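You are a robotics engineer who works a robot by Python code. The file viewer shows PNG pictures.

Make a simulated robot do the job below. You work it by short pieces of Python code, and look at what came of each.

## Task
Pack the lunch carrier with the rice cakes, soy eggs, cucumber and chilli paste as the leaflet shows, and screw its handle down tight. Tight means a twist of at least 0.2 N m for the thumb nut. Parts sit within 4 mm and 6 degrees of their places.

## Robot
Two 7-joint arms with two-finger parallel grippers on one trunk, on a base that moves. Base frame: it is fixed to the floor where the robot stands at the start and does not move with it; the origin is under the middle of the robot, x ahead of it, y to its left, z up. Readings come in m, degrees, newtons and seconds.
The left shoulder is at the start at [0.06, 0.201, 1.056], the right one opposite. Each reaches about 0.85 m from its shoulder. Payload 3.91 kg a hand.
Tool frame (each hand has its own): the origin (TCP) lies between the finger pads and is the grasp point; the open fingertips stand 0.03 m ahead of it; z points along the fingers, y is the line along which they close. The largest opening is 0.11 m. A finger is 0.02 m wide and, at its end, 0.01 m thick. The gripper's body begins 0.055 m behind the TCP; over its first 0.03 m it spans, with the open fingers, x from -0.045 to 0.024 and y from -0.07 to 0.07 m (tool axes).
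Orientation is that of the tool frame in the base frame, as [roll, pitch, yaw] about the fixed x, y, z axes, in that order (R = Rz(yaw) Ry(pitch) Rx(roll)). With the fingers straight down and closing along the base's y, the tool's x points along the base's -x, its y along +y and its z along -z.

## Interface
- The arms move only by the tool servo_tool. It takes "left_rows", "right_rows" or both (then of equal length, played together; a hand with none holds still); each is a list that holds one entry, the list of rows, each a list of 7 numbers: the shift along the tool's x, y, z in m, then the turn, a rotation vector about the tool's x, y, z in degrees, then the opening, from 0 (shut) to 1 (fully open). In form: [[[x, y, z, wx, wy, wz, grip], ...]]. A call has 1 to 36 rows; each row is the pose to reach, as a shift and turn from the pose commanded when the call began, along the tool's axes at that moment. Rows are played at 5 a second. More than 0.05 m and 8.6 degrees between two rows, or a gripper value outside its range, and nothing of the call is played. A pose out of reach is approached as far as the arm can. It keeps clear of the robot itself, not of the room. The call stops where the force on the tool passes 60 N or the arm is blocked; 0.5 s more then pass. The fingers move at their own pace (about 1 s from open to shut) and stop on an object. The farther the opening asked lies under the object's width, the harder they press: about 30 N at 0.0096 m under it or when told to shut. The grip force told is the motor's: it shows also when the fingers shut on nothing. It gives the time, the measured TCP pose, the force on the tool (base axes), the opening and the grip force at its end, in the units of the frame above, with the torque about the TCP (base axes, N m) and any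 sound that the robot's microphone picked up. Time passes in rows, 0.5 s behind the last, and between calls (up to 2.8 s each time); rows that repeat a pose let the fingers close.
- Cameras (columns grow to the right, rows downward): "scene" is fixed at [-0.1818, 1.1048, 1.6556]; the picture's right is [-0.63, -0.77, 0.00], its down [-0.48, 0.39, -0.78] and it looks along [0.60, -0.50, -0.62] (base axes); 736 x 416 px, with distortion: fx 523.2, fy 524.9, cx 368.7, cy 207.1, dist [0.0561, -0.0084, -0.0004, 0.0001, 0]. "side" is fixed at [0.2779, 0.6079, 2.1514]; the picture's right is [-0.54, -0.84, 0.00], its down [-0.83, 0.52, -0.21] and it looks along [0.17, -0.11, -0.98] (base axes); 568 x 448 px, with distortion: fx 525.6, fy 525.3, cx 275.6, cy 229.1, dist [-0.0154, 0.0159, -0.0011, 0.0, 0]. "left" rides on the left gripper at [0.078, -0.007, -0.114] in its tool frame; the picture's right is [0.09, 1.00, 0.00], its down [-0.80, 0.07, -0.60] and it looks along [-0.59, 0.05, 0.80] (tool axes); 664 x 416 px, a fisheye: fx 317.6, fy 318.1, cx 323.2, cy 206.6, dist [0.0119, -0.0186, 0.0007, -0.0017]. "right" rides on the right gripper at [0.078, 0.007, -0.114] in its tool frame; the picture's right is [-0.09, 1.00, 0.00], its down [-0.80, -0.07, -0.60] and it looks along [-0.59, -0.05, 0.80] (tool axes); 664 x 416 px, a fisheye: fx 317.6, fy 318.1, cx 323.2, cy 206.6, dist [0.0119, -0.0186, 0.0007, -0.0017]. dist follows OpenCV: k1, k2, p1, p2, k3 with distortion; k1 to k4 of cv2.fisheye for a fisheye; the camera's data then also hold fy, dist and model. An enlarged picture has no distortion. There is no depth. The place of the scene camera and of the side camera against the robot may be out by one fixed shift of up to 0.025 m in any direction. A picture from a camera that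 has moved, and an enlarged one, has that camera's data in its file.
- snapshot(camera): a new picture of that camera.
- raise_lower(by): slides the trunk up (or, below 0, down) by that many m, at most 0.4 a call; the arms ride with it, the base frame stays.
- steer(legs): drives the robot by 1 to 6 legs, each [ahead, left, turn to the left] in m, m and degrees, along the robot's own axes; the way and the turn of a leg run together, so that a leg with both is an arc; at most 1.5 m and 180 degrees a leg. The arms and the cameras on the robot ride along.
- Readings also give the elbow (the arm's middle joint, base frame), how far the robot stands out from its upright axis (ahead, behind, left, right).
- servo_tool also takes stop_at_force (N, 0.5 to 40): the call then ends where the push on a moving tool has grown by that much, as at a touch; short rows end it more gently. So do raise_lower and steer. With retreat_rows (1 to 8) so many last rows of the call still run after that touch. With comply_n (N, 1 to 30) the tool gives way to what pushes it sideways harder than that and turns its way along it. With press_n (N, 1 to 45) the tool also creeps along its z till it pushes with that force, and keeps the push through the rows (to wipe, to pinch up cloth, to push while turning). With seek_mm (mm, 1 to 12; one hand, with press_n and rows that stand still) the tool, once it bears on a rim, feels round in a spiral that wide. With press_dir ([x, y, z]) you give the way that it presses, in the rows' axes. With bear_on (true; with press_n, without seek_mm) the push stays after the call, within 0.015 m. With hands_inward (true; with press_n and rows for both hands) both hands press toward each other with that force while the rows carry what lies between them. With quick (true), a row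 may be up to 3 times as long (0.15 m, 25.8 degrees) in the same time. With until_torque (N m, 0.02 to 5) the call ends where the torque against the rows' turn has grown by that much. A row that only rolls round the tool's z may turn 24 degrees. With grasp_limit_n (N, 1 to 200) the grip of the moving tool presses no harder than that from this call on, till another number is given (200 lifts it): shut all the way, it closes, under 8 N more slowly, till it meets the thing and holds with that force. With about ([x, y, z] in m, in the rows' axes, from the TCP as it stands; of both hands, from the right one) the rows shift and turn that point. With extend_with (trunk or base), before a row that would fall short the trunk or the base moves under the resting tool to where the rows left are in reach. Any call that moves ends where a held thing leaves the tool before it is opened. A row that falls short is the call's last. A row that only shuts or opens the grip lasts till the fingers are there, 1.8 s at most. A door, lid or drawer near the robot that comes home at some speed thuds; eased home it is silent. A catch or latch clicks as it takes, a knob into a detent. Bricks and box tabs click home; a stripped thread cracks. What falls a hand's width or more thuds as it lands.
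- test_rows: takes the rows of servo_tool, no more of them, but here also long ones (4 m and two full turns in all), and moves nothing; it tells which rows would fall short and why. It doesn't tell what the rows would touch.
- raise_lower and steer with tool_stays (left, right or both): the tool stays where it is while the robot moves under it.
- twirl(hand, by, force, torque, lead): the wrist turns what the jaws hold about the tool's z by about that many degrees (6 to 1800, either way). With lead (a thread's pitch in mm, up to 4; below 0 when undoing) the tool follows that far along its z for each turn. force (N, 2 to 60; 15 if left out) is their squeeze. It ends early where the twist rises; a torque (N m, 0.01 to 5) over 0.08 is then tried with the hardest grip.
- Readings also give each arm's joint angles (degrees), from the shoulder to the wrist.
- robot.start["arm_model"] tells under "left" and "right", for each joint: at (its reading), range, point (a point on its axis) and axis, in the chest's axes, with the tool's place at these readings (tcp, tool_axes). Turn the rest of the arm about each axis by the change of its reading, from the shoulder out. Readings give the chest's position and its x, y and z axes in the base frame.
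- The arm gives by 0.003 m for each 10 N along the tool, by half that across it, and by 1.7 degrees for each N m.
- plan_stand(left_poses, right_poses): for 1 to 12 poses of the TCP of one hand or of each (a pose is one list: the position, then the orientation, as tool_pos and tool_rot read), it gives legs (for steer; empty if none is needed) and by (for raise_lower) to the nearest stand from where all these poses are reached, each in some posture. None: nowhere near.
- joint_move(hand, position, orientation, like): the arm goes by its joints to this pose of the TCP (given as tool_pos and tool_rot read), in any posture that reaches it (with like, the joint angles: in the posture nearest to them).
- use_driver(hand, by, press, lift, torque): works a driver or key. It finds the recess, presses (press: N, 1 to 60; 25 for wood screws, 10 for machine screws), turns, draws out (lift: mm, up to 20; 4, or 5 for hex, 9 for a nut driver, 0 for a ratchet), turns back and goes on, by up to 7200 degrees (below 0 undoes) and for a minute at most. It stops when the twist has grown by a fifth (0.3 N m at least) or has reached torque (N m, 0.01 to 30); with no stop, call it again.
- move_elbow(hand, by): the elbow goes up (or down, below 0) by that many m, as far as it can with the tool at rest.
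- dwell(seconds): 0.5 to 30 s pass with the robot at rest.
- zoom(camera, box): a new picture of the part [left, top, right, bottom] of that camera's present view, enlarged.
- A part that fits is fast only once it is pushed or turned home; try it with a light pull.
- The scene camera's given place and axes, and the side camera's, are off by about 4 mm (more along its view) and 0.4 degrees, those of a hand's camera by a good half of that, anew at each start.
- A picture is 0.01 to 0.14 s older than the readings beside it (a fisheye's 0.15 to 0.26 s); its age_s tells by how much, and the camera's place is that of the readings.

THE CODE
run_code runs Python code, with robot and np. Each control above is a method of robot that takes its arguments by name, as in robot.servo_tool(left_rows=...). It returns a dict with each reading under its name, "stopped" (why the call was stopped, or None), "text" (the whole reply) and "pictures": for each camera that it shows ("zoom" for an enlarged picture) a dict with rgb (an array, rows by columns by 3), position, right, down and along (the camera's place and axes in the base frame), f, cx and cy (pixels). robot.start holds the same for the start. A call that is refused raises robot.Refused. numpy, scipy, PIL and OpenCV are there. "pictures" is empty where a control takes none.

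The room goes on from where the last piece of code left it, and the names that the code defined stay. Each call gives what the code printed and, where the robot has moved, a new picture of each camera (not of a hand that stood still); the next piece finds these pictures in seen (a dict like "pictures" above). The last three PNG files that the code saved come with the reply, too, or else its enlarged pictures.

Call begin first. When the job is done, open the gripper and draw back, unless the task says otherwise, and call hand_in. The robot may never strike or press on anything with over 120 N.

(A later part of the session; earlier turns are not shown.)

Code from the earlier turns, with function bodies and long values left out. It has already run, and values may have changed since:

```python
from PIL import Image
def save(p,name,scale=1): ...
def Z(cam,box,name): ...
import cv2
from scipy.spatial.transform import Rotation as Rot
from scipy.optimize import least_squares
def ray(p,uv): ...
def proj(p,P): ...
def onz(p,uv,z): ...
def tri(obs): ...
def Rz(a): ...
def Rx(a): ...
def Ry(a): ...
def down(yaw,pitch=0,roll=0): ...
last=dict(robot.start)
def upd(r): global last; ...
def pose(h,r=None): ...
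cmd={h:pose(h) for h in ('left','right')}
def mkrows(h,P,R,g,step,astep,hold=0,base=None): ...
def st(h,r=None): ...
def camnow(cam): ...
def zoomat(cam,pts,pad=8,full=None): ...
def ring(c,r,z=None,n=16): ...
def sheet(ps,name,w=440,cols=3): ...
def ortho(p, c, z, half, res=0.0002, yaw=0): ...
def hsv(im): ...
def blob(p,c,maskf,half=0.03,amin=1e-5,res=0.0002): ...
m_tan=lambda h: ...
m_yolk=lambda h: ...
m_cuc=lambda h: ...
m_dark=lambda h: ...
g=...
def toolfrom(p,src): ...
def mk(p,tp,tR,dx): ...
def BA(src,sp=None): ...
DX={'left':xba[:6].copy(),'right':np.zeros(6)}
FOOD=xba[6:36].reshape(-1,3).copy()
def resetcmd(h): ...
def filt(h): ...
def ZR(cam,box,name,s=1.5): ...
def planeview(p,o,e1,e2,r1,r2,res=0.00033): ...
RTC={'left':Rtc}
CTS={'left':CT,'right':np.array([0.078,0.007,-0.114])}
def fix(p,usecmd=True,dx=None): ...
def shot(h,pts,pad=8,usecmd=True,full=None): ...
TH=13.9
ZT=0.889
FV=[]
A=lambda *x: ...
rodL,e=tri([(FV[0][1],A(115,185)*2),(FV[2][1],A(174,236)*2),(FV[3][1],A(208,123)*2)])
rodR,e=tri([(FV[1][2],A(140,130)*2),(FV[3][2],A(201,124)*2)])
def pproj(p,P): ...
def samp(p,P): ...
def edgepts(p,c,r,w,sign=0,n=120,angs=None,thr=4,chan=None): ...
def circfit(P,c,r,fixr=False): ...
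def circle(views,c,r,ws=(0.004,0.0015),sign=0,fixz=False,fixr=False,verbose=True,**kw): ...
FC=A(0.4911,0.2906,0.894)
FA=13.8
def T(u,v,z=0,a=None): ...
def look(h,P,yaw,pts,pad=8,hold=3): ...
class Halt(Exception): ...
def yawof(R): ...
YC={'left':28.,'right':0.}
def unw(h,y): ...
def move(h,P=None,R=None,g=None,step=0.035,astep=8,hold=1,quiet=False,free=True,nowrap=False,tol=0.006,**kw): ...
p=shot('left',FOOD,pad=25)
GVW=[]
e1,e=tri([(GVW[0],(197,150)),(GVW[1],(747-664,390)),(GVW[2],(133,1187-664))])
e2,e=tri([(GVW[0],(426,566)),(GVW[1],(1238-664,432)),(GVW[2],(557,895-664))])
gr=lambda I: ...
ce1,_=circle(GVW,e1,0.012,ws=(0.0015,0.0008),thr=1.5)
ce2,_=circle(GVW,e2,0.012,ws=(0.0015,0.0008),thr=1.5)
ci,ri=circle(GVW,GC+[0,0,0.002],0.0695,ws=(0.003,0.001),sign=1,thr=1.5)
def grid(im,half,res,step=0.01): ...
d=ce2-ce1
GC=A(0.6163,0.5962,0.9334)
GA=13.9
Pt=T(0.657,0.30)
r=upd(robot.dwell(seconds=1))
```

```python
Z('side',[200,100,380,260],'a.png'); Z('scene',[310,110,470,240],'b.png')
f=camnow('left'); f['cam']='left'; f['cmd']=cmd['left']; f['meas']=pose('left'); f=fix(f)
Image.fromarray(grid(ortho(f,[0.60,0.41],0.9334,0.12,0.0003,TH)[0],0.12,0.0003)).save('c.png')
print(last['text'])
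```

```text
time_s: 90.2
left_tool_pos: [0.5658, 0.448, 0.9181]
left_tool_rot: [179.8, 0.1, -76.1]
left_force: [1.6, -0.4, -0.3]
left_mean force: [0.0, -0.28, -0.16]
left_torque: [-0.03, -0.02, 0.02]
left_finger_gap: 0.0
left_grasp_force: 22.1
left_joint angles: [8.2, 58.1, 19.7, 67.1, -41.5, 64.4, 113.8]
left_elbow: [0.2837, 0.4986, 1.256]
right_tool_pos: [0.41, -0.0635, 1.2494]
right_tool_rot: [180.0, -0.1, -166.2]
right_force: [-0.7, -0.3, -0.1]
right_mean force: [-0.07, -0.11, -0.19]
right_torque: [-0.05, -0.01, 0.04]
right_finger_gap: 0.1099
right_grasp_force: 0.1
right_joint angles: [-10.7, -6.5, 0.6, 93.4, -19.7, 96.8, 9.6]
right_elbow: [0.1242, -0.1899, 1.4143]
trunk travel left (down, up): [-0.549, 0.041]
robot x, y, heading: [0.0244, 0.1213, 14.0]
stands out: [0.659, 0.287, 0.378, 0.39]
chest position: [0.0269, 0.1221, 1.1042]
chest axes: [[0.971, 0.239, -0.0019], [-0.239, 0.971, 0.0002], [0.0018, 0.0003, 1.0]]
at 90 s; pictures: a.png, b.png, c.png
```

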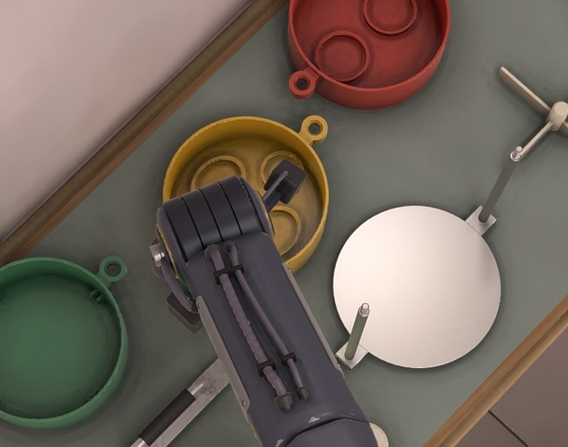

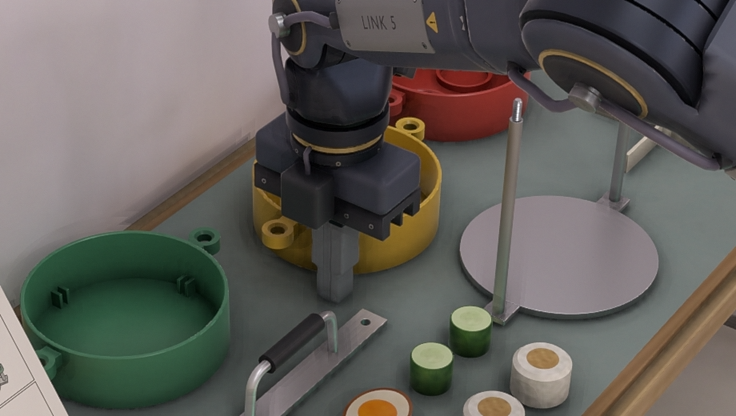

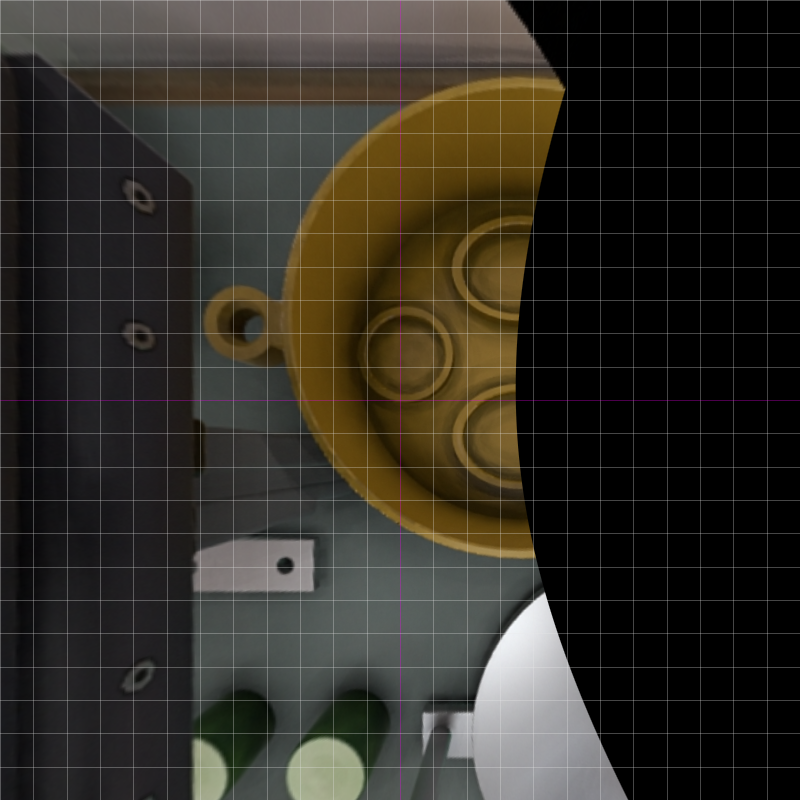

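```python
ZT=0.8885
move('left',[Pt[0],Pt[1],1.02],step=0.02)
def tierfit(views,c,ang,verbose=True):
    c,r=circle(views,c,0.0691,ws=(0.003,0.001),sign=1,thr=1.5,fixz=len(views)<2,verbose=verbose)
    es=[]
    for s in (1,-1):
        try: e,_=circle(views,c+T(0,s*0.087,-0.0034,ang),0.0115,ws=(0.003,0.001),thr=1.5,fixz=True,fixr=True,verbose=verbose); es.append(e)
        except Exception as ex: print(ex); es.append(c+T(0,s*0.087,-0.0034,ang))
    d=es[0]-es[1]; a=np.degrees(np.arctan2(d[1],d[0]))-90
    print('tier',c,'ears mid',(es[0]+es[1])/2,'len %.4f ang %.2f'%(np.linalg.norm(d),a)); return c,a
Pg=GC+T(-0.0705,0,0,GA)
move('left',[Pg[0],Pg[1],1.06],GA+90,g=0.22)
p=look('left',[Pg[0],Pg[1],1.06],GA+90,np.r_[ring(GC,0.1),ring(GC,0.075,ZT)],pad=2)
tierfit([p],GC,GA); save(p,'a.png')
```

```text
left t 92.0 p [0.5642 0.4498 1.0206] yaw 103.8 z [-0.0038  0.0009 -1.    ] F [0.1, -1.1, -0.1] T [0.01, -0.02, -0.01] gap 0.0 gf 21.9 stop None
left t 94.1 p [0.5453 0.5789 1.0594] yaw 103.9 z [-0.0038  0.0009 -1.    ] F [0.4, 0.7, 0.9] T [0.0, 0.0, 0.0] gap 0.024 gf 0.1 stop None
circle [0.6166 0.5966 0.9334] r 0.0691 inl 106 / 113
circle [0.5957 0.6809 0.93  ] r 0.0115 inl 95 / 120
circle [0.6379 0.5121 0.93  ] r 0.0115 inl 107 / 120
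tier [0.6166 0.5966 0.9334] ears mid [0.6168 0.5965 0.93  ] len 0.1740 ang 14.03
at 96 s; pictures: scene, left, side, a.png
```

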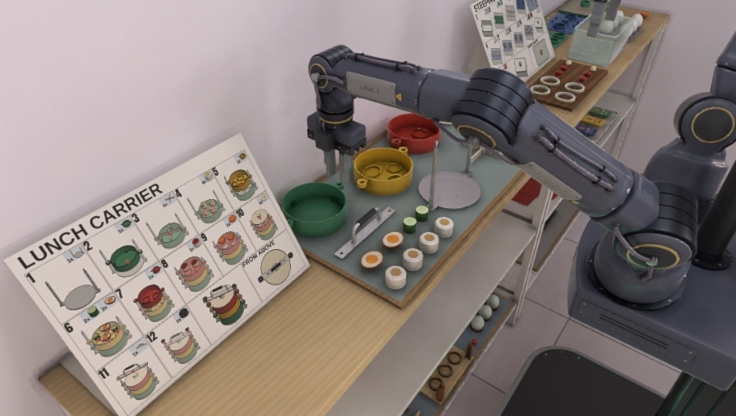

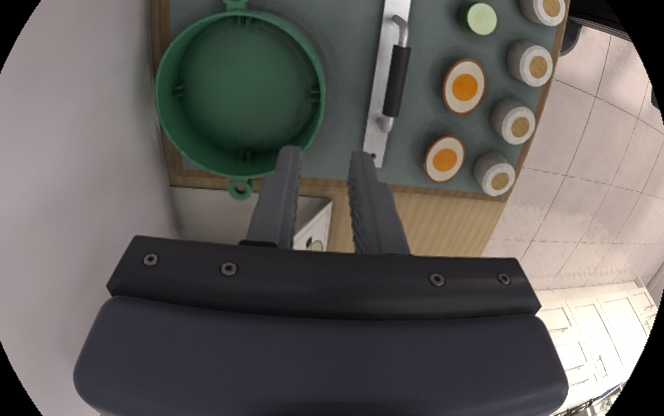

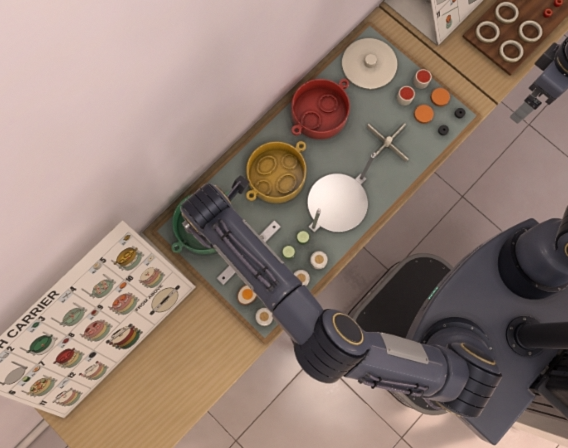

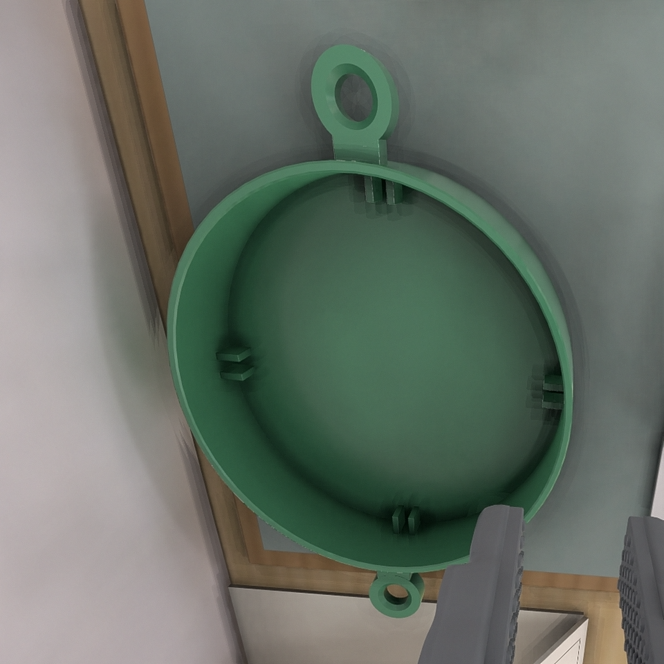

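```python
GC=A(0.6165,0.5964,0.9334); Pg=GC+T(-0.0702,0,0,GA)
move('left',[Pg[0],Pg[1],0.975],GA+90,step=0.02,hold=2)
r=move('left',[Pg[0],Pg[1],0.939],GA+90,step=0.005,hold=2,stop_at_force=5)
assert not r['stopped']
def inhand(h='left',cam=None):
    # picture whose camera pose is given in the tool frame
    q=dict(cam); Rc=Rot.from_rotvec(DX[h][3:6]).as_matrix()@RTC[h]
    q['position']=CTS[h]+DX[h][:3]; q['right'],q['down'],q['along']=Rc.T; return q
f0=camnow('left')
move('left',g=0.08,hold=2); move('left',g=0.0,hold=4,free=False)
f1=camnow('left')
move('left',cmd['left'][0]+[0,0,0.03],step=0.006,hold=3)
r=upd(robot.dwell(seconds=1)); print(r['left_mean force'],r['left_torque'])
f2=camnow('left'); sheet([f0,f1,f2],'a.png',w=664,cols=2)
```

```text
left t 97.3 p [0.5496 0.5802 0.9762] yaw 103.8 z [ 0.0072 -0.     -1.    ] F [-0.5, 0.0, 1.3] T [0.02, 0.0, -0.02] gap 0.024 gf 0.1 stop None
left t 99.5 p [0.5495 0.5778 0.9378] yaw 103.8 z [ 0.0072 -0.     -1.    ] F [0.1, -0.1, -0.7] T [0.01, 0.0, 0.01] gap 0.024 gf 0.1 stop None
left t 100.7 p [0.5491 0.5781 0.9379] yaw 103.8 z [ 0.0055 -0.0004 -1.    ] F [-1.0, -0.6, 0.3] T [0.01, 0.0, 0.03] gap 0.0079 gf 0.1 stop None
left t 102.3 p [0.5492 0.5779 0.938 ] yaw 103.8 z [ 0.0021 -0.0013 -1.    ] F [-0.8, 0.3, 0.1] T [0.11, 0.11, 0.0] gap 0.0042 gf 29.5 stop None
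left t 104.0 p [0.5489 0.5785 0.9683] yaw 103.8 z [ 0.0021 -0.0013 -1.    ] F [0.1, -0.2, -1.8] T [-0.03, 0.12, 0.02] gap 0.0045 gf 30.4 stop None
[0.07, 0.04, -1.93] [-0.03, 0.11, -0.01]
at 105 s; pictures: scene, left, side, a.png
```

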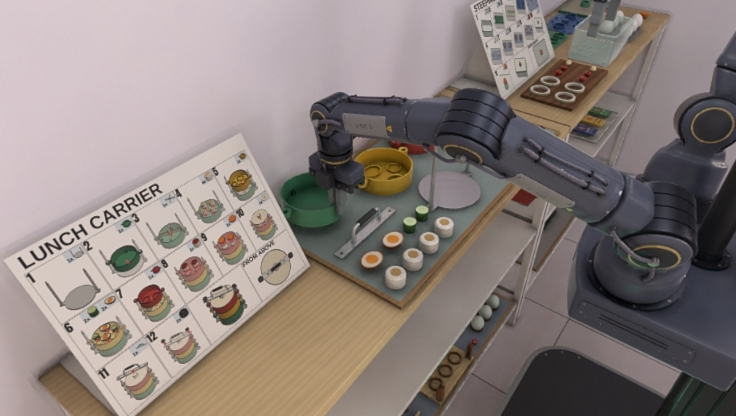

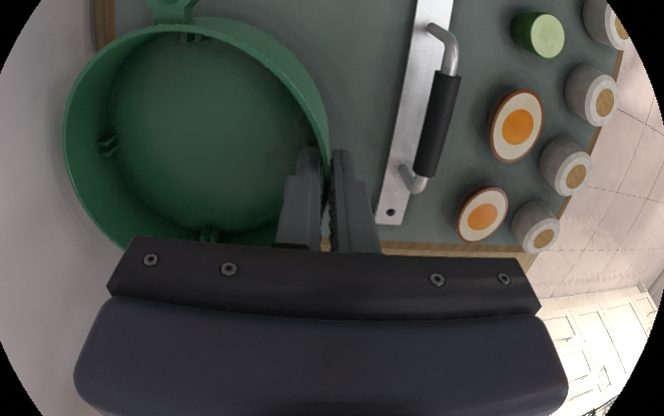

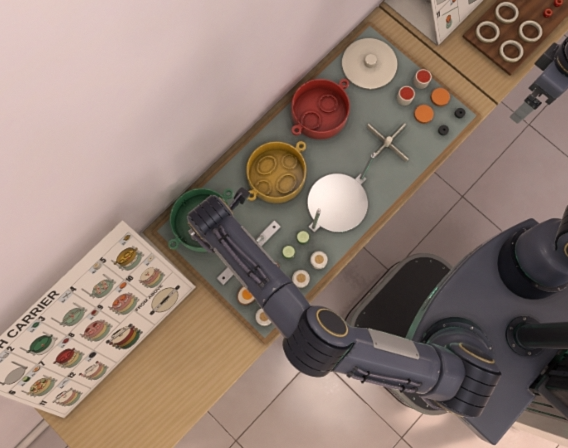

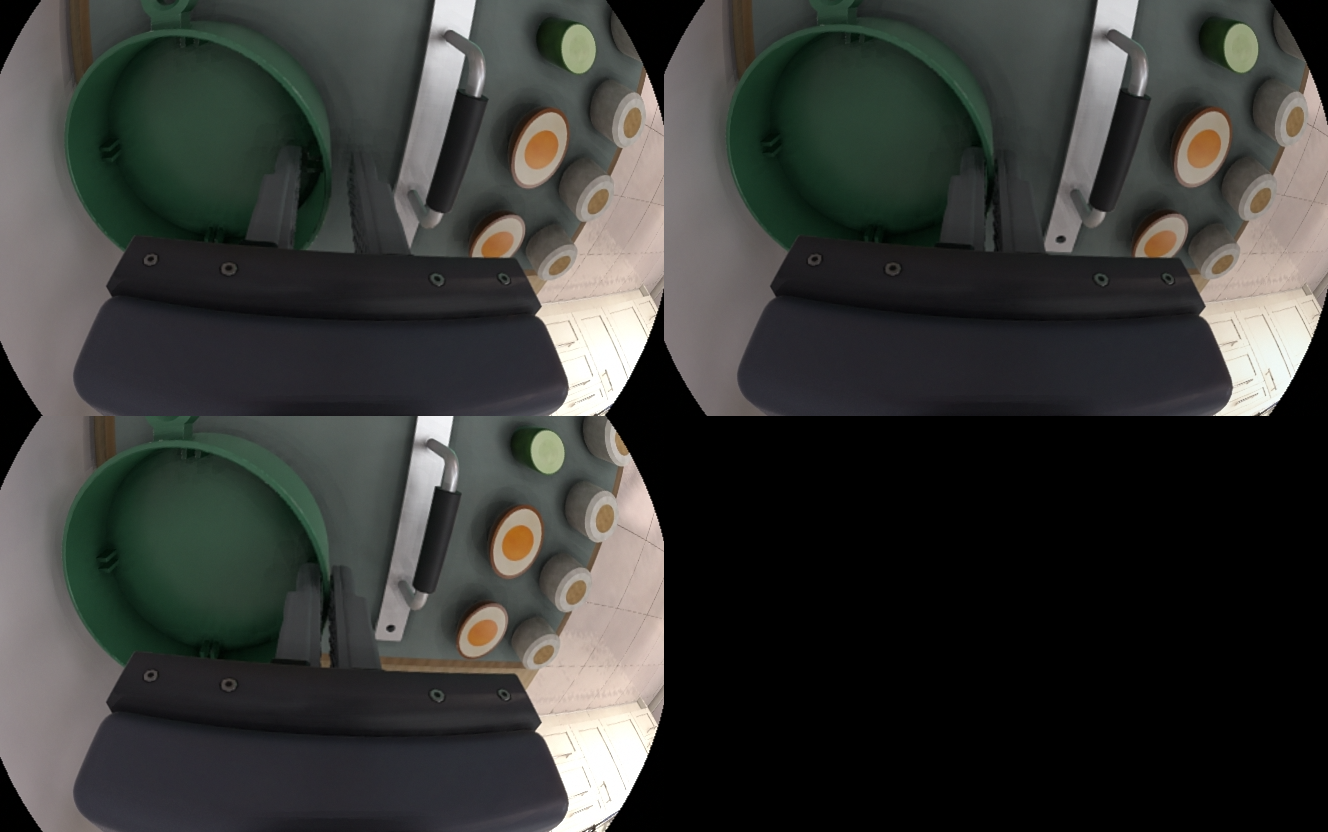

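```python
def zbox(h,box,usecmd=True):
    z=robot.zoom(camera=h,box=box)['pictures']['zoom']; z['cmd']=cmd[h]; z['meas']=pose(h); z['cam']=h; return fix(z,usecmd)
def modelpts(M,Rm,t,w=None):
    pass
def fitpose(views,model,t,Rm,ws=(0.004,0.002,0.001,0.0007),thr=1.2,prior=None,verbose=True,mask=None):
    # model: (centre, radius, sign, n); circles lie flat in the object's xy plane
    t=np.array(t,float); t0=t.copy(); R00=Rm.copy()
    for w in ws:
        E=[]
        for vi,p in enumerate(views):
            for mi,(c,r,sign,n) in enumerate(model):
                ww=min(w,r*0.3); a=np.linspace(0,2*np.pi,n,endpoint=False); s=np.linspace(-ww,ww,41)
                L=np.stack([c[0]+(r+s[None])*np.cos(a)[:,None],c[1]+(r+s[None])*np.sin(a)[:,None],np.full((n,41),c[2])],-1)
                P=L@Rm.T+t; I=samp(p,P); G=np.gradient(I,axis=1)
                gg=np.nan_to_num(np.linalg.norm(G,axis=-1) if sign==0 else sign*G.mean(-1)); k=gg[:,1:-1].argmax(1)+1
                ok=gg[np.arange(n),k]*(0.0005/(s[1]-s[0]))>thr
                if mask is not None: ok&=mask(np.nan_to_num(I[np.arange(n),k]))
                E.append((p,np.array(c),r,P[np.arange(n),k][ok]))
        def f(x):
            Rn=Rot.from_rotvec(x[3:]).as_matrix()@Rm; tn=t+x[:3]; out=[]
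            for p,c,r,P in E:
                o=Rn.T@(p['position']-tn); Q=(P-tn)@Rn; Q=o+(Q-o)*((c[2]-o[2])/(Q[:,2]-o[2]))[:,None]
                out.append((np.hypot(Q[:,0]-c[0],Q[:,1]-c[1])-r)*1000)
            if prior: out+=[(tn-t0)/prior[0]*0.1,Rot.from_matrix(Rn@R00.T).as_rotvec(degrees=True)/prior[1]*0.1]
            return np.concatenate(out)
        s=least_squares(f,np.zeros(6),loss='soft_l1',f_scale=0.2,x_scale=[1e-3]*3+[1e-2]*3); s=least_squares(f,s.x,loss='cauchy',f_scale=0.15,x_scale=[1e-3]*3+[1e-2]*3)
        t=t+s.x[:3]; Rm=Rot.from_rotvec(s.x[3:]).as_matrix()@Rm
    if verbose: print('pose',t,'rpy',Rot.from_matrix(Rm).as_euler('xyz',degrees=True).round(2),'inl',(np.abs(s.fun)<0.25).sum(),'/',len(s.fun),'rms %.3f'%np.sqrt(np.mean(s.fun[np.abs(s.fun)<0.25]**2)))
    return t,Rm
def draw(p,model,t,Rm,s=1):
    im=cv2.resize(p['rgb'],None,fx=s,fy=s,interpolation=cv2.INTER_CUBIC)
    for c,r,_,n in model:
        for u,v in pproj(p,ring(A(*c),r,n=max(24,n//2))@Rm.T+t):
            if abs(u)<5000 and abs(v)<5000: cv2.circle(im,(int(round((u+.5)*s-.5)),int(round((v+.5)*s-.5))),1,(255,0,255),-1)
    return im
TIER=[((0,0,0),0.0691,1,200),((0,0.087,-0.0034),0.0115,0,60),((0,-0.087,-0.0034),0.0115,0,60)]
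z1=zbox('left',[60,0,340,260]); z2=zbox('left',[125,0,225,50])
tp,tR=z1['tool']
t,Rm=fitpose([z1,z2],TIER,GC+[0,0,0.03],Rz(GA))
print('in tool',tR.T@(t-tp))
sheet([draw(z1,TIER,t,Rm),draw(z2,TIER,t,Rm)],'a.png',w=664,cols=2)
```

```text
pose [0.6177 0.5958 0.9637] rpy [ 0.63 -1.36 12.19] inl 180 / 287 rms 0.110
in tool [ 0.0007 -0.0709  0.0047]
at 105 s; pictures: a.png
```

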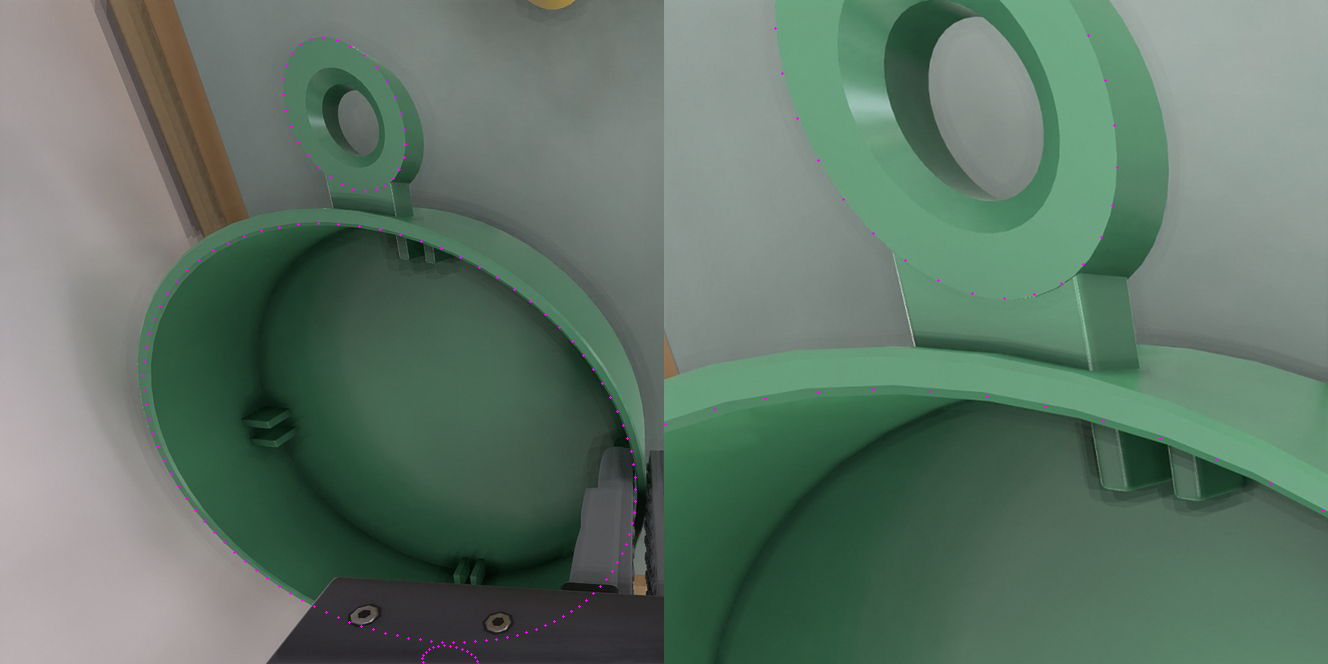

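```python
V4=GVW[:2]+[p]
circle(V4,GC,0.072,ws=(0.001,0.0007),thr=1.5)
for s in (1,-1):
    circle(V4,GC+T(0,s*0.087,-0.0034,GA),0.0073,ws=(0.0008,0.0005),thr=1.)
    circle(V4,GC+T(0,s*0.087,-0.0055,GA),0.0055,ws=(0.0008,0.0005),thr=1.)
def profile(p,c,r0,r1,angs,Rm=np.eye(3)):
    s=np.arange(r0,r1,0.00002); out=[]
    for a in angs:
        aa=np.radians(a+np.linspace(-1,1,30)); L=np.stack([s[None]*np.cos(aa)[:,None],s[None]*np.sin(aa)[:,None],np.zeros((30,len(s)))],-1)
        out.append(np.nan_to_num(samp(p,L@Rm.T+c)))
    im=np.concatenate(out).clip(0,255).astype('uint8').copy()
    for x in np.arange(r0,r1,0.001): im[::3,int(round((x-r0)/0.00002))]=255
    return im
sheet([profile(p,GC,0.064,0.077,range(0,360,20)),profile(z1,t,0.064,0.077,range(0,360,20),Rm)],'a.png',w=650,cols=2)
```

```text
circle [0.6162 0.596  0.9338] r 0.0719 inl 285 / 357
   per view [(-0.11, -0.0, 0.07), (-0.12, -0.09, 0.01), (0.36, 0.38, -0.03)]
circle [0.5952 0.6804 0.9307] r 0.0074 inl 352 / 360
   per view [(-0.18, -0.1, -0.11), (-0.08, -0.09, 0.05), (0.33, 0.28, -0.01)]
circle [0.5953 0.6805 0.9284] r 0.0054 inl 354 / 360
   per view [(-0.19, -0.17, 0.08), (-0.08, -0.07, 0.02), (0.3, 0.22, 0.01)]
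circle [0.6372 0.5116 0.9302] r 0.0075 inl 360 / 360
   per view [(-0.03, -0.02, 0.02), (-0.16, -0.16, -0.02), (0.41, 0.34, -0.0)]
circle [0.6372 0.5116 0.9278] r 0.0055 inl 299 / 360
   per view [(0.02, 0.01, -0.07), (-0.05, -0.24, -0.04), (0.48, 0.3, -0.03)]
at 105 s; pictures: a.png
```

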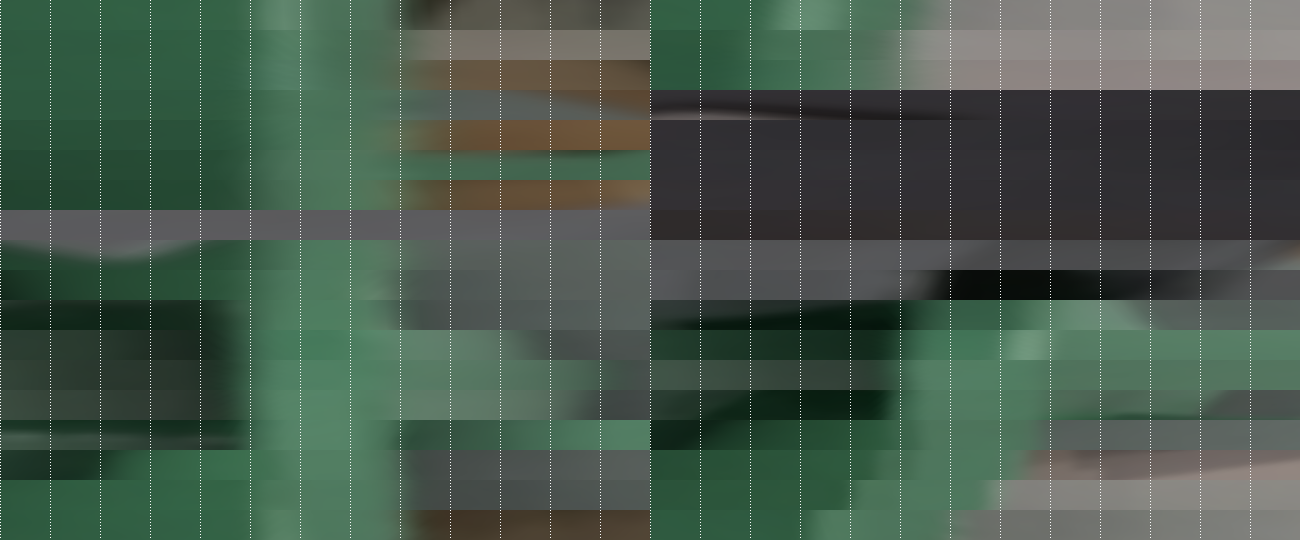

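```python
isg=lambda I:(I[...,1]>1.25*I[...,0])&(I[...,1]>1.1*I[...,2])
isy=lambda I:(I[...,0]>1.9*I[...,2])&(I[...,1]>1.45*I[...,2])&(I[...,1]>0.6*I[...,0])
isr=lambda I:(I[...,0]>1.7*I[...,1])&(I[...,0]>1.6*I[...,2])
def fitpose(views,model,t,Rm,ws=(0.004,0.003,0.002,0.001,0.0007),thr=1.2,prior=None,verbose=True,col=None):
    # model: (centre, radius, sign, n, kind); kind 'in' both sides coloured, 'out' only the inner side, None any
    t=np.array(t,float); t0=t.copy(); R00=Rm.copy()
    for w in ws:
        E=[]
        for vi,p in enumerate(views):
            for mi,(c,r,sign,n,kind,wmax) in enumerate(model):
                if w>2.1*wmax: continue
                ww=min(w,wmax); a=np.linspace(0,2*np.pi,n,endpoint=False); s=np.linspace(-ww,ww,41)
                def pts(s): return np.stack([c[0]+(r+s[None])*np.cos(a)[:,None],c[1]+(r+s[None])*np.sin(a)[:,None],np.full((n,41),c[2])],-1)@Rm.T+t
                P=pts(s); I=samp(p,P); G=np.gradient(I,axis=1)
                gg=np.nan_to_num(np.linalg.norm(G,axis=-1) if sign==0 else sign*G.mean(-1))
                if col is not None and kind:
                    ci=col(np.nan_to_num(samp(p,pts(s-0.0009)))); co=col(np.nan_to_num(samp(p,pts(s+0.0009))))
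                    gg=gg*{'in':ci&co,'out':ci&~co,'ins':ci,'outs':co}[kind]
                k=gg[:,1:-1].argmax(1)+1
                ok=gg[np.arange(n),k]*(0.0005/(s[1]-s[0]))>thr
                E.append((p,np.array(c),r,P[np.arange(n),k][ok]))
        def f(x):
            Rn=Rot.from_rotvec(x[3:]).as_matrix()@Rm; tn=t+x[:3]; out=[]
            for p,c,r,P in E:
                o=Rn.T@(p['position']-tn); Q=(P-tn)@Rn; Q=o+(Q-o)*((c[2]-o[2])/(Q[:,2]-o[2]))[:,None]
                out.append((np.hypot(Q[:,0]-c[0],Q[:,1]-c[1])-r)*1000)
            return np.concatenate(out)
        def fp(x):
            if not prior: return f(x)
            Rn=Rot.from_rotvec(x[3:]).as_matrix()@Rm
            return np.concatenate([f(x),np.repeat((t+x[:3]-t0)/prior[0]*0.03,25),np.repeat(Rot.from_matrix(Rn@R00.T).as_rotvec(degrees=True)/prior[1]*0.03,25)])
        xs=[1e-3]*3+[1e-2]*3
        s=least_squares(fp,np.zeros(6),loss='soft_l1',f_scale=0.3,x_scale=xs); s=least_squares(fp,s.x,loss='cauchy',f_scale=max(0.15,w*100),x_scale=xs); rr=f(s.x)
        t=t+s.x[:3]; Rm=Rot.from_rotvec(s.x[3:]).as_matrix()@Rm
    if verbose: print('pose',t,'rpy',Rot.from_matrix(Rm).as_euler('xyz',degrees=True).round(2),'inl',(np.abs(rr)<0.25).sum(),'/',len(rr),'rms %.3f'%np.sqrt(np.mean(rr[np.abs(rr)<0.25]**2)))
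    return t,Rm
def draw(p,model,t,Rm,s=1):
    im=cv2.resize(p['rgb'],None,fx=s,fy=s,interpolation=cv2.INTER_CUBIC)
    for c,r,_,n,*_ in model:
        for u,v in pproj(p,ring(A(*c),r,n=max(24,n//2))@Rm.T+t):
            if abs(u)<5000 and abs(v)<5000: cv2.circle(im,(int(round((u+.5)*s-.5)),int(round((v+.5)*s-.5))),1,(255,0,255),-1)
    return im
TIER=[((0,0,-0.0004),0.0690,1,200,'in',0.004),((0,0,0),0.0719,0,200,'out',0.004)]
for s in (1,-1): TIER+=[((0,s*0.087,-0.0034),0.0115,0,50,'out',0.003),((0,s*0.087,-0.0034),0.0075,1,40,'in',0.0008)]
print(fitpose([p],TIER,GC,Rz(GA),col=isg)[0])
t,Rm=fitpose([z1],TIER,GC+[0,0,0.03],Rz(GA),col=isg)
print('in tool',tR.T@(t-tp))
sheet([draw(z1,TIER,t,Rm),profile(z1,t,0.064,0.077,range(0,360,20),Rm)],'a.png',w=664,cols=2)
```

```text
pose [0.6166 0.5965 0.934 ] rpy [-0.21  0.05 13.97] inl 389 / 461 rms 0.103
[0.6166 0.5965 0.934 ]
pose [0.6173 0.5958 0.9636] rpy [ 0.13 -0.05 12.36] inl 213 / 279 rms 0.113
in tool [ 0.0006 -0.0705  0.0048]
at 105 s; pictures: a.png
```

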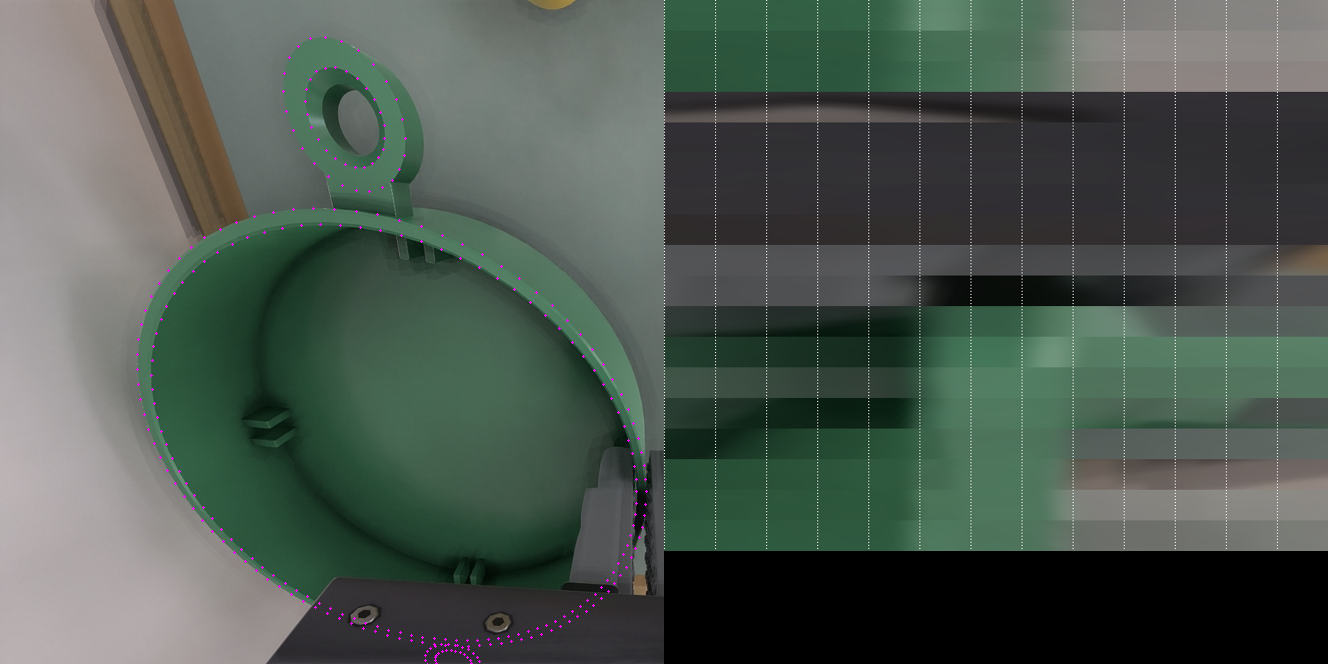

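```python
def setheld(z,t,Rm):
    global HELD
    tp,tR=z['tool']; HELD=(tR.T@(t-tp),tR.T@Rm)
def toolfor(t,Rm):
    R=Rm@HELD[1].T; return t-R@HELD[0],R
setheld(z1,t,Rm)
move('left',[cmd['left'][0][0],cmd['left'][0][1],1.15],step=0.025)
P=FC+T(0.055,-0.03); 
move('left',[P[0],P[1],1.15],step=0.025,hold=3); upd(robot.dwell(seconds=0.6))
FRAME=[((0,0,0),0.0742,-1,160,None,0.004)]
f=camnow('left'); q=shot('left',ring(FC,0.1),full=f)
circle([q],FC,0.0741,ws=(0.004,0.001),sign=-1,fixz=True)
qr=shot('left',[rodR],pad=32,full=f)
sheet([q,qr],'a.png',w=664,cols=2)
```

```text
left t 107.3 p [0.5481 0.5792 1.1499] yaw 103.8 z [ 0.0004 -0.0017 -1.    ] F [0.0, 0.0, -2.6] T [-0.01, 0.13, 0.02] gap 0.0045 gf 30.2 stop None
left t 111.2 p [0.5552 0.275  1.1501] yaw 103.8 z [ 0.0021 -0.0013 -1.    ] F [0.4, 0.0, -2.1] T [-0.03, 0.15, -0.01] gap 0.0045 gf 29.9 stop None
circle [0.4897 0.2909 0.894 ] r 0.0741 inl 91 / 96
at 112 s; pictures: scene, left, side, a.png
```

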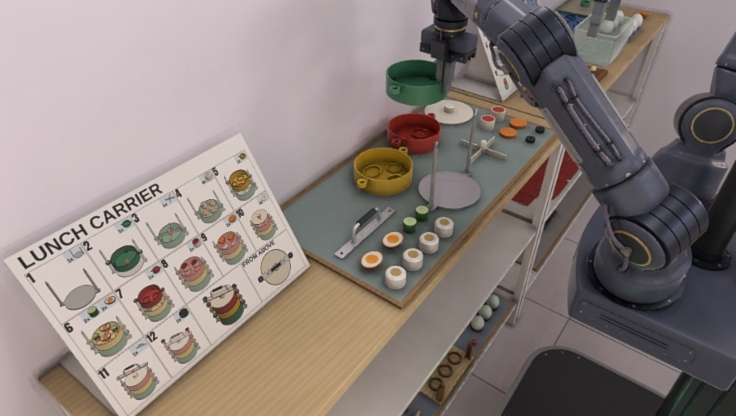

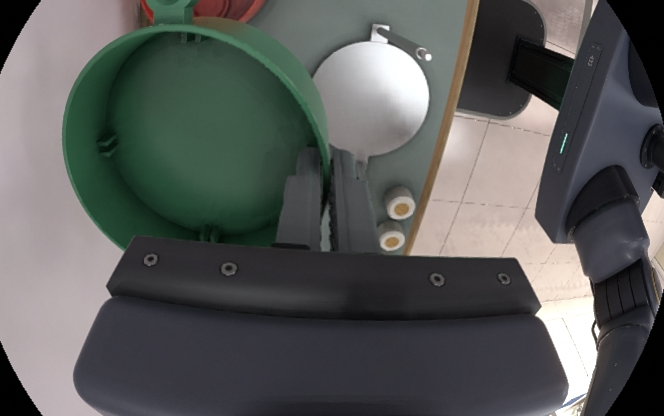

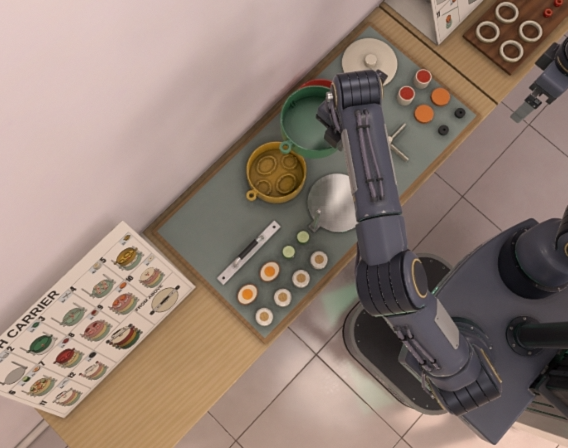

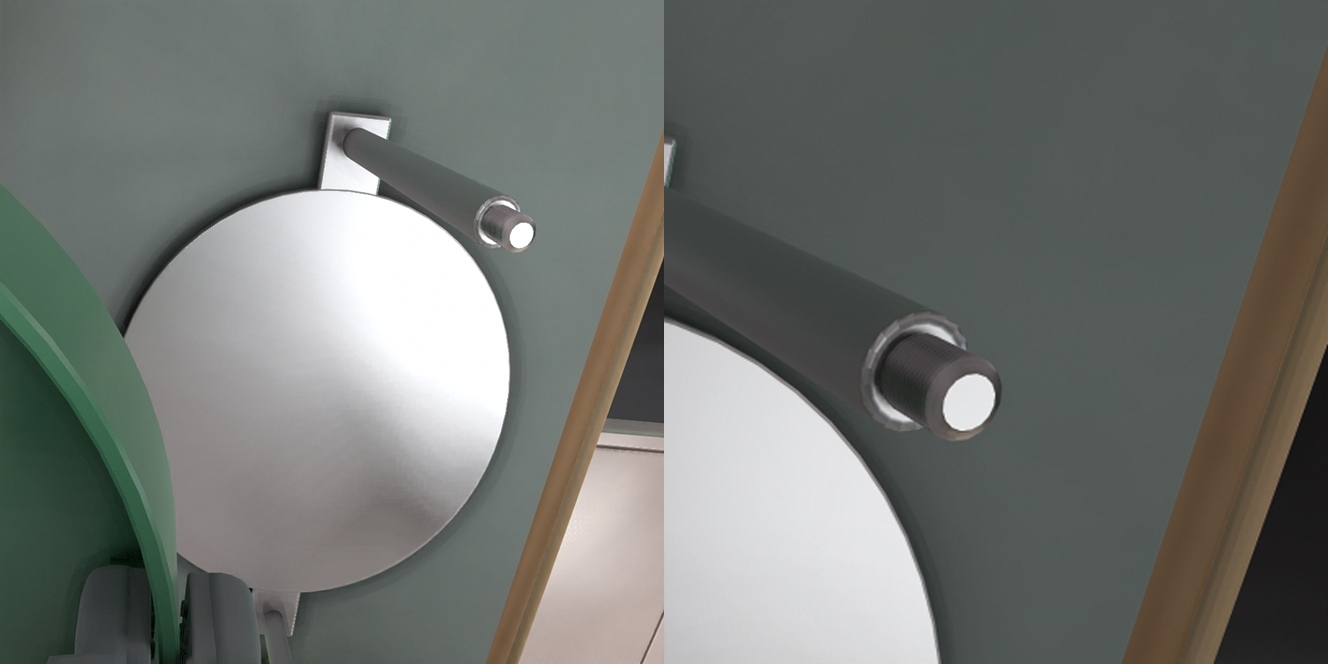

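```python
print(onz(qr,(969-664,403),1.0715),rodR)
print(tri([(FV[1][2],A(140,130)*2),(FV[3][2],A(201,124)*2),(qr,(969-664,403))]))
P,R=toolfor(A(FC[0],FC[1],1.145),Rz(FA))
move('left',P,R,step=0.025,hold=2)
P,R=toolfor(A(FC[0],FC[1],1.095),Rz(FA))
move('left',P,R,step=0.012,hold=3); upd(robot.dwell(seconds=0.6))
z1=zbox('left',[60,0,340,260]); tp,tR=z1['tool']
t,Rm=fitpose([z1],TIER,tp+tR@HELD[0],tR@HELD[1],col=isg); setheld(z1,t,Rm); print(HELD[0])
z2=zbox('left',[125,0,245,100])
sc=zoomat('scene',[rodL,rodR],pad=25); sd=zoomat('side',[rodL,rodR],pad=25)
sheet([draw(z1,TIER,t,Rm),z2,sc,sd],'a.png',w=664,cols=2)
```

```text
[0.5108 0.2062 1.0715] [0.5116 0.2058 1.0701]
(array([0.5113, 0.2059, 1.0708]), array([0.0001, 0.0006, 0.0008]))
left t 113.6 p [0.4236 0.2712 1.1501] yaw 105.6 z [-0.002 -0.006 -1.   ] F [0.0, 0.9, -2.1] T [-0.03, 0.15, 0.02] gap 0.0045 gf 30.2 stop None
left t 115.3 p [0.425  0.2731 1.0988] yaw 105.6 z [-0.002 -0.006 -1.   ] F [0.5, -0.6, -2.1] T [-0.02, 0.12, -0.04] gap 0.0045 gf 30.0 stop None
pose [0.4926 0.2915 1.0947] rpy [-0.03  0.03 14.  ] inl 227 / 291 rms 0.105
[ 0.0006 -0.0705  0.0049]
at 116 s; pictures: scene, left, side, a.png
```

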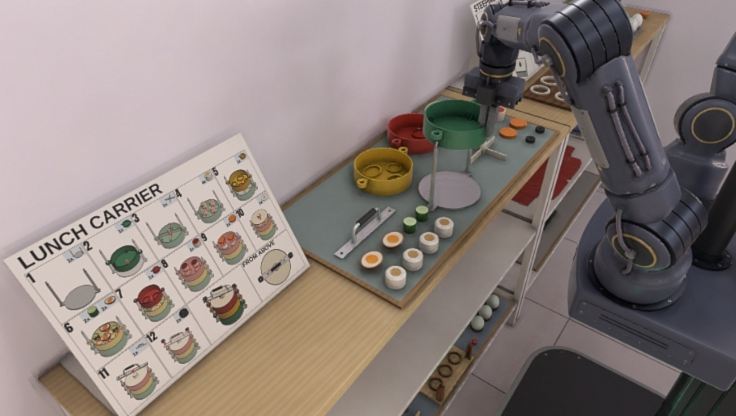

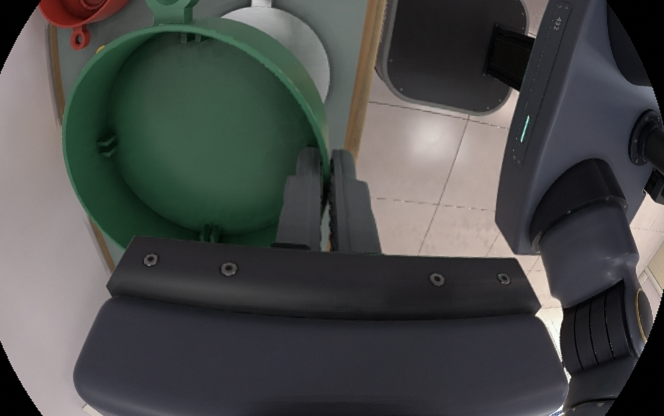

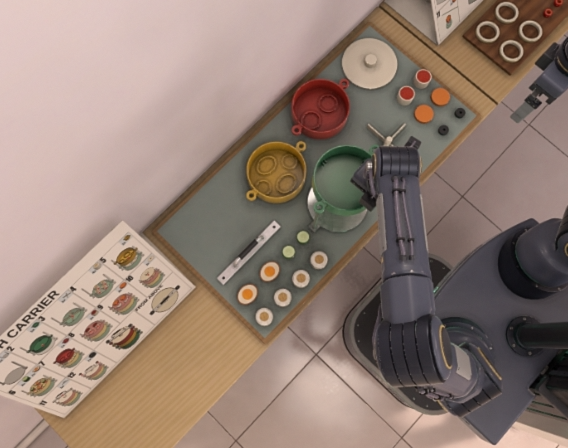

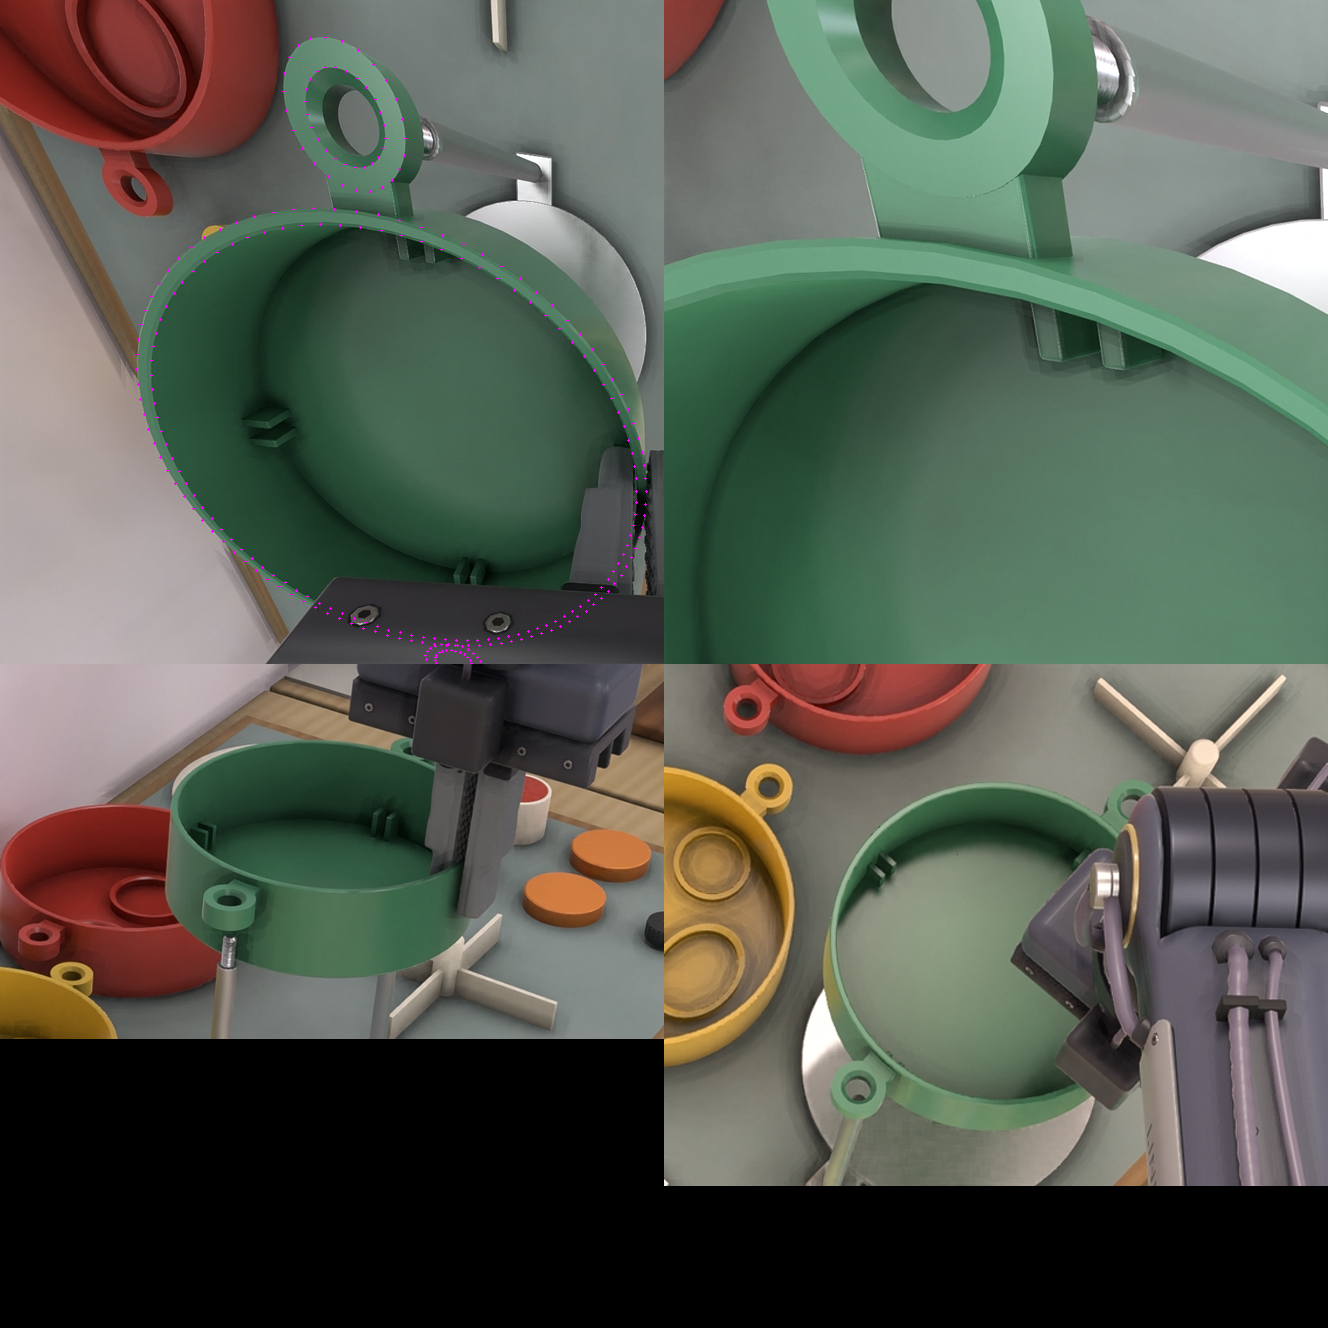

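```python
earR=t+Rm@A(0,-0.087,0)
c,_=circle([z1],[rodR[0],rodR[1],1.0575],0.004,ws=(0.002,0.001),fixz=True,fixr=True,angs=np.arange(140,250,3)); print(earR,c,earR-c)
print(onz(z2,(448,71),1.0575))
circle([z1],FC,0.0741,ws=(0.004,0.001),sign=-1,fixz=True,fixr=True,angs=np.arange(190,270,2))
Image.fromarray(grid(ortho(z1,earR,1.0575,0.02,0.00006,TH)[0],0.02,0.00006,0.002)).save('a.png')
```

```text
circle [0.5127 0.2067 1.0575] r 0.0040 inl 24 / 37
[0.5137 0.2071 1.0948] [0.5127 0.2067 1.0575] [0.001  0.0004 0.0373]
[0.5094 0.2054 1.0575]
circle [0.4907 0.2903 0.894 ] r 0.0741 inl 39 / 40
at 116 s; pictures: a.png
```

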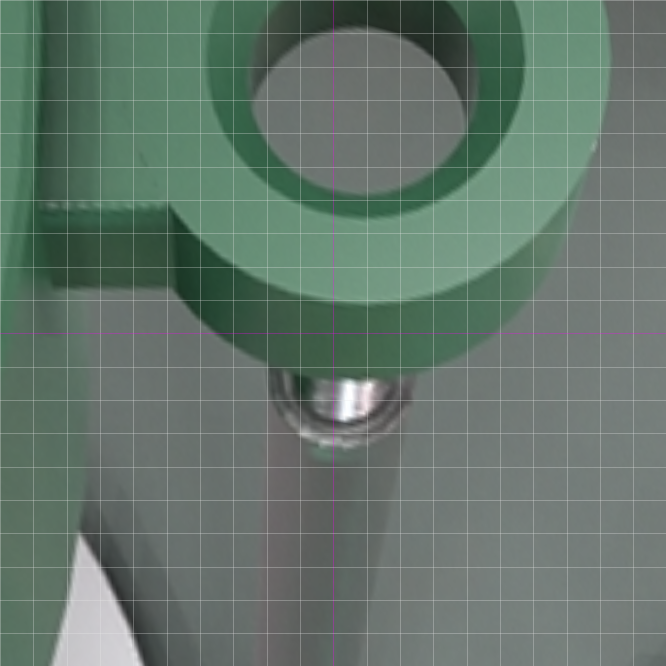

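```python
P=cmd['left'][0]+T(-0.002,-0.0004); move('left',P,hold=2)
r=move('left',cmd['left'][0]+[0,0,-0.022],step=0.002,stop_at_force=4,free=False)
if not r['stopped']:
    r=move('left',cmd['left'][0]+[0,0,-0.022],step=0.002,stop_at_force=4,free=False)
z1=zbox('left',[60,0,340,260]); sc=zoomat('scene',[rodL,rodR],pad=25); sd=zoomat('side',[rodL,rodR],pad=25)
sheet([z1,sc,sd],'a.png',w=664,cols=2)
```

```text
left t 116.7 p [0.4228 0.2729 1.098 ] yaw 105.5 z [-0.0024 -0.0043 -1.    ] F [0.3, -0.6, -2.1] T [-0.04, 0.15, 0.02] gap 0.0045 gf 29.8 stop None
left t 119.3 p [0.4235 0.2713 1.079 ] yaw 105.6 z [-0.002 -0.006 -1.   ] F [0.6, -1.4, -1.1] T [-0.04, 0.13, -0.03] gap 0.0045 gf 30.2 stop None
left t 121.9 p [0.4246 0.2728 1.055 ] yaw 105.6 z [-0.002 -0.006 -1.   ] F [1.7, 0.2, -1.8] T [-0.02, 0.13, 0.06] gap 0.0045 gf 30.0 stop None
at 122 s; pictures: scene, left, side, a.png
```

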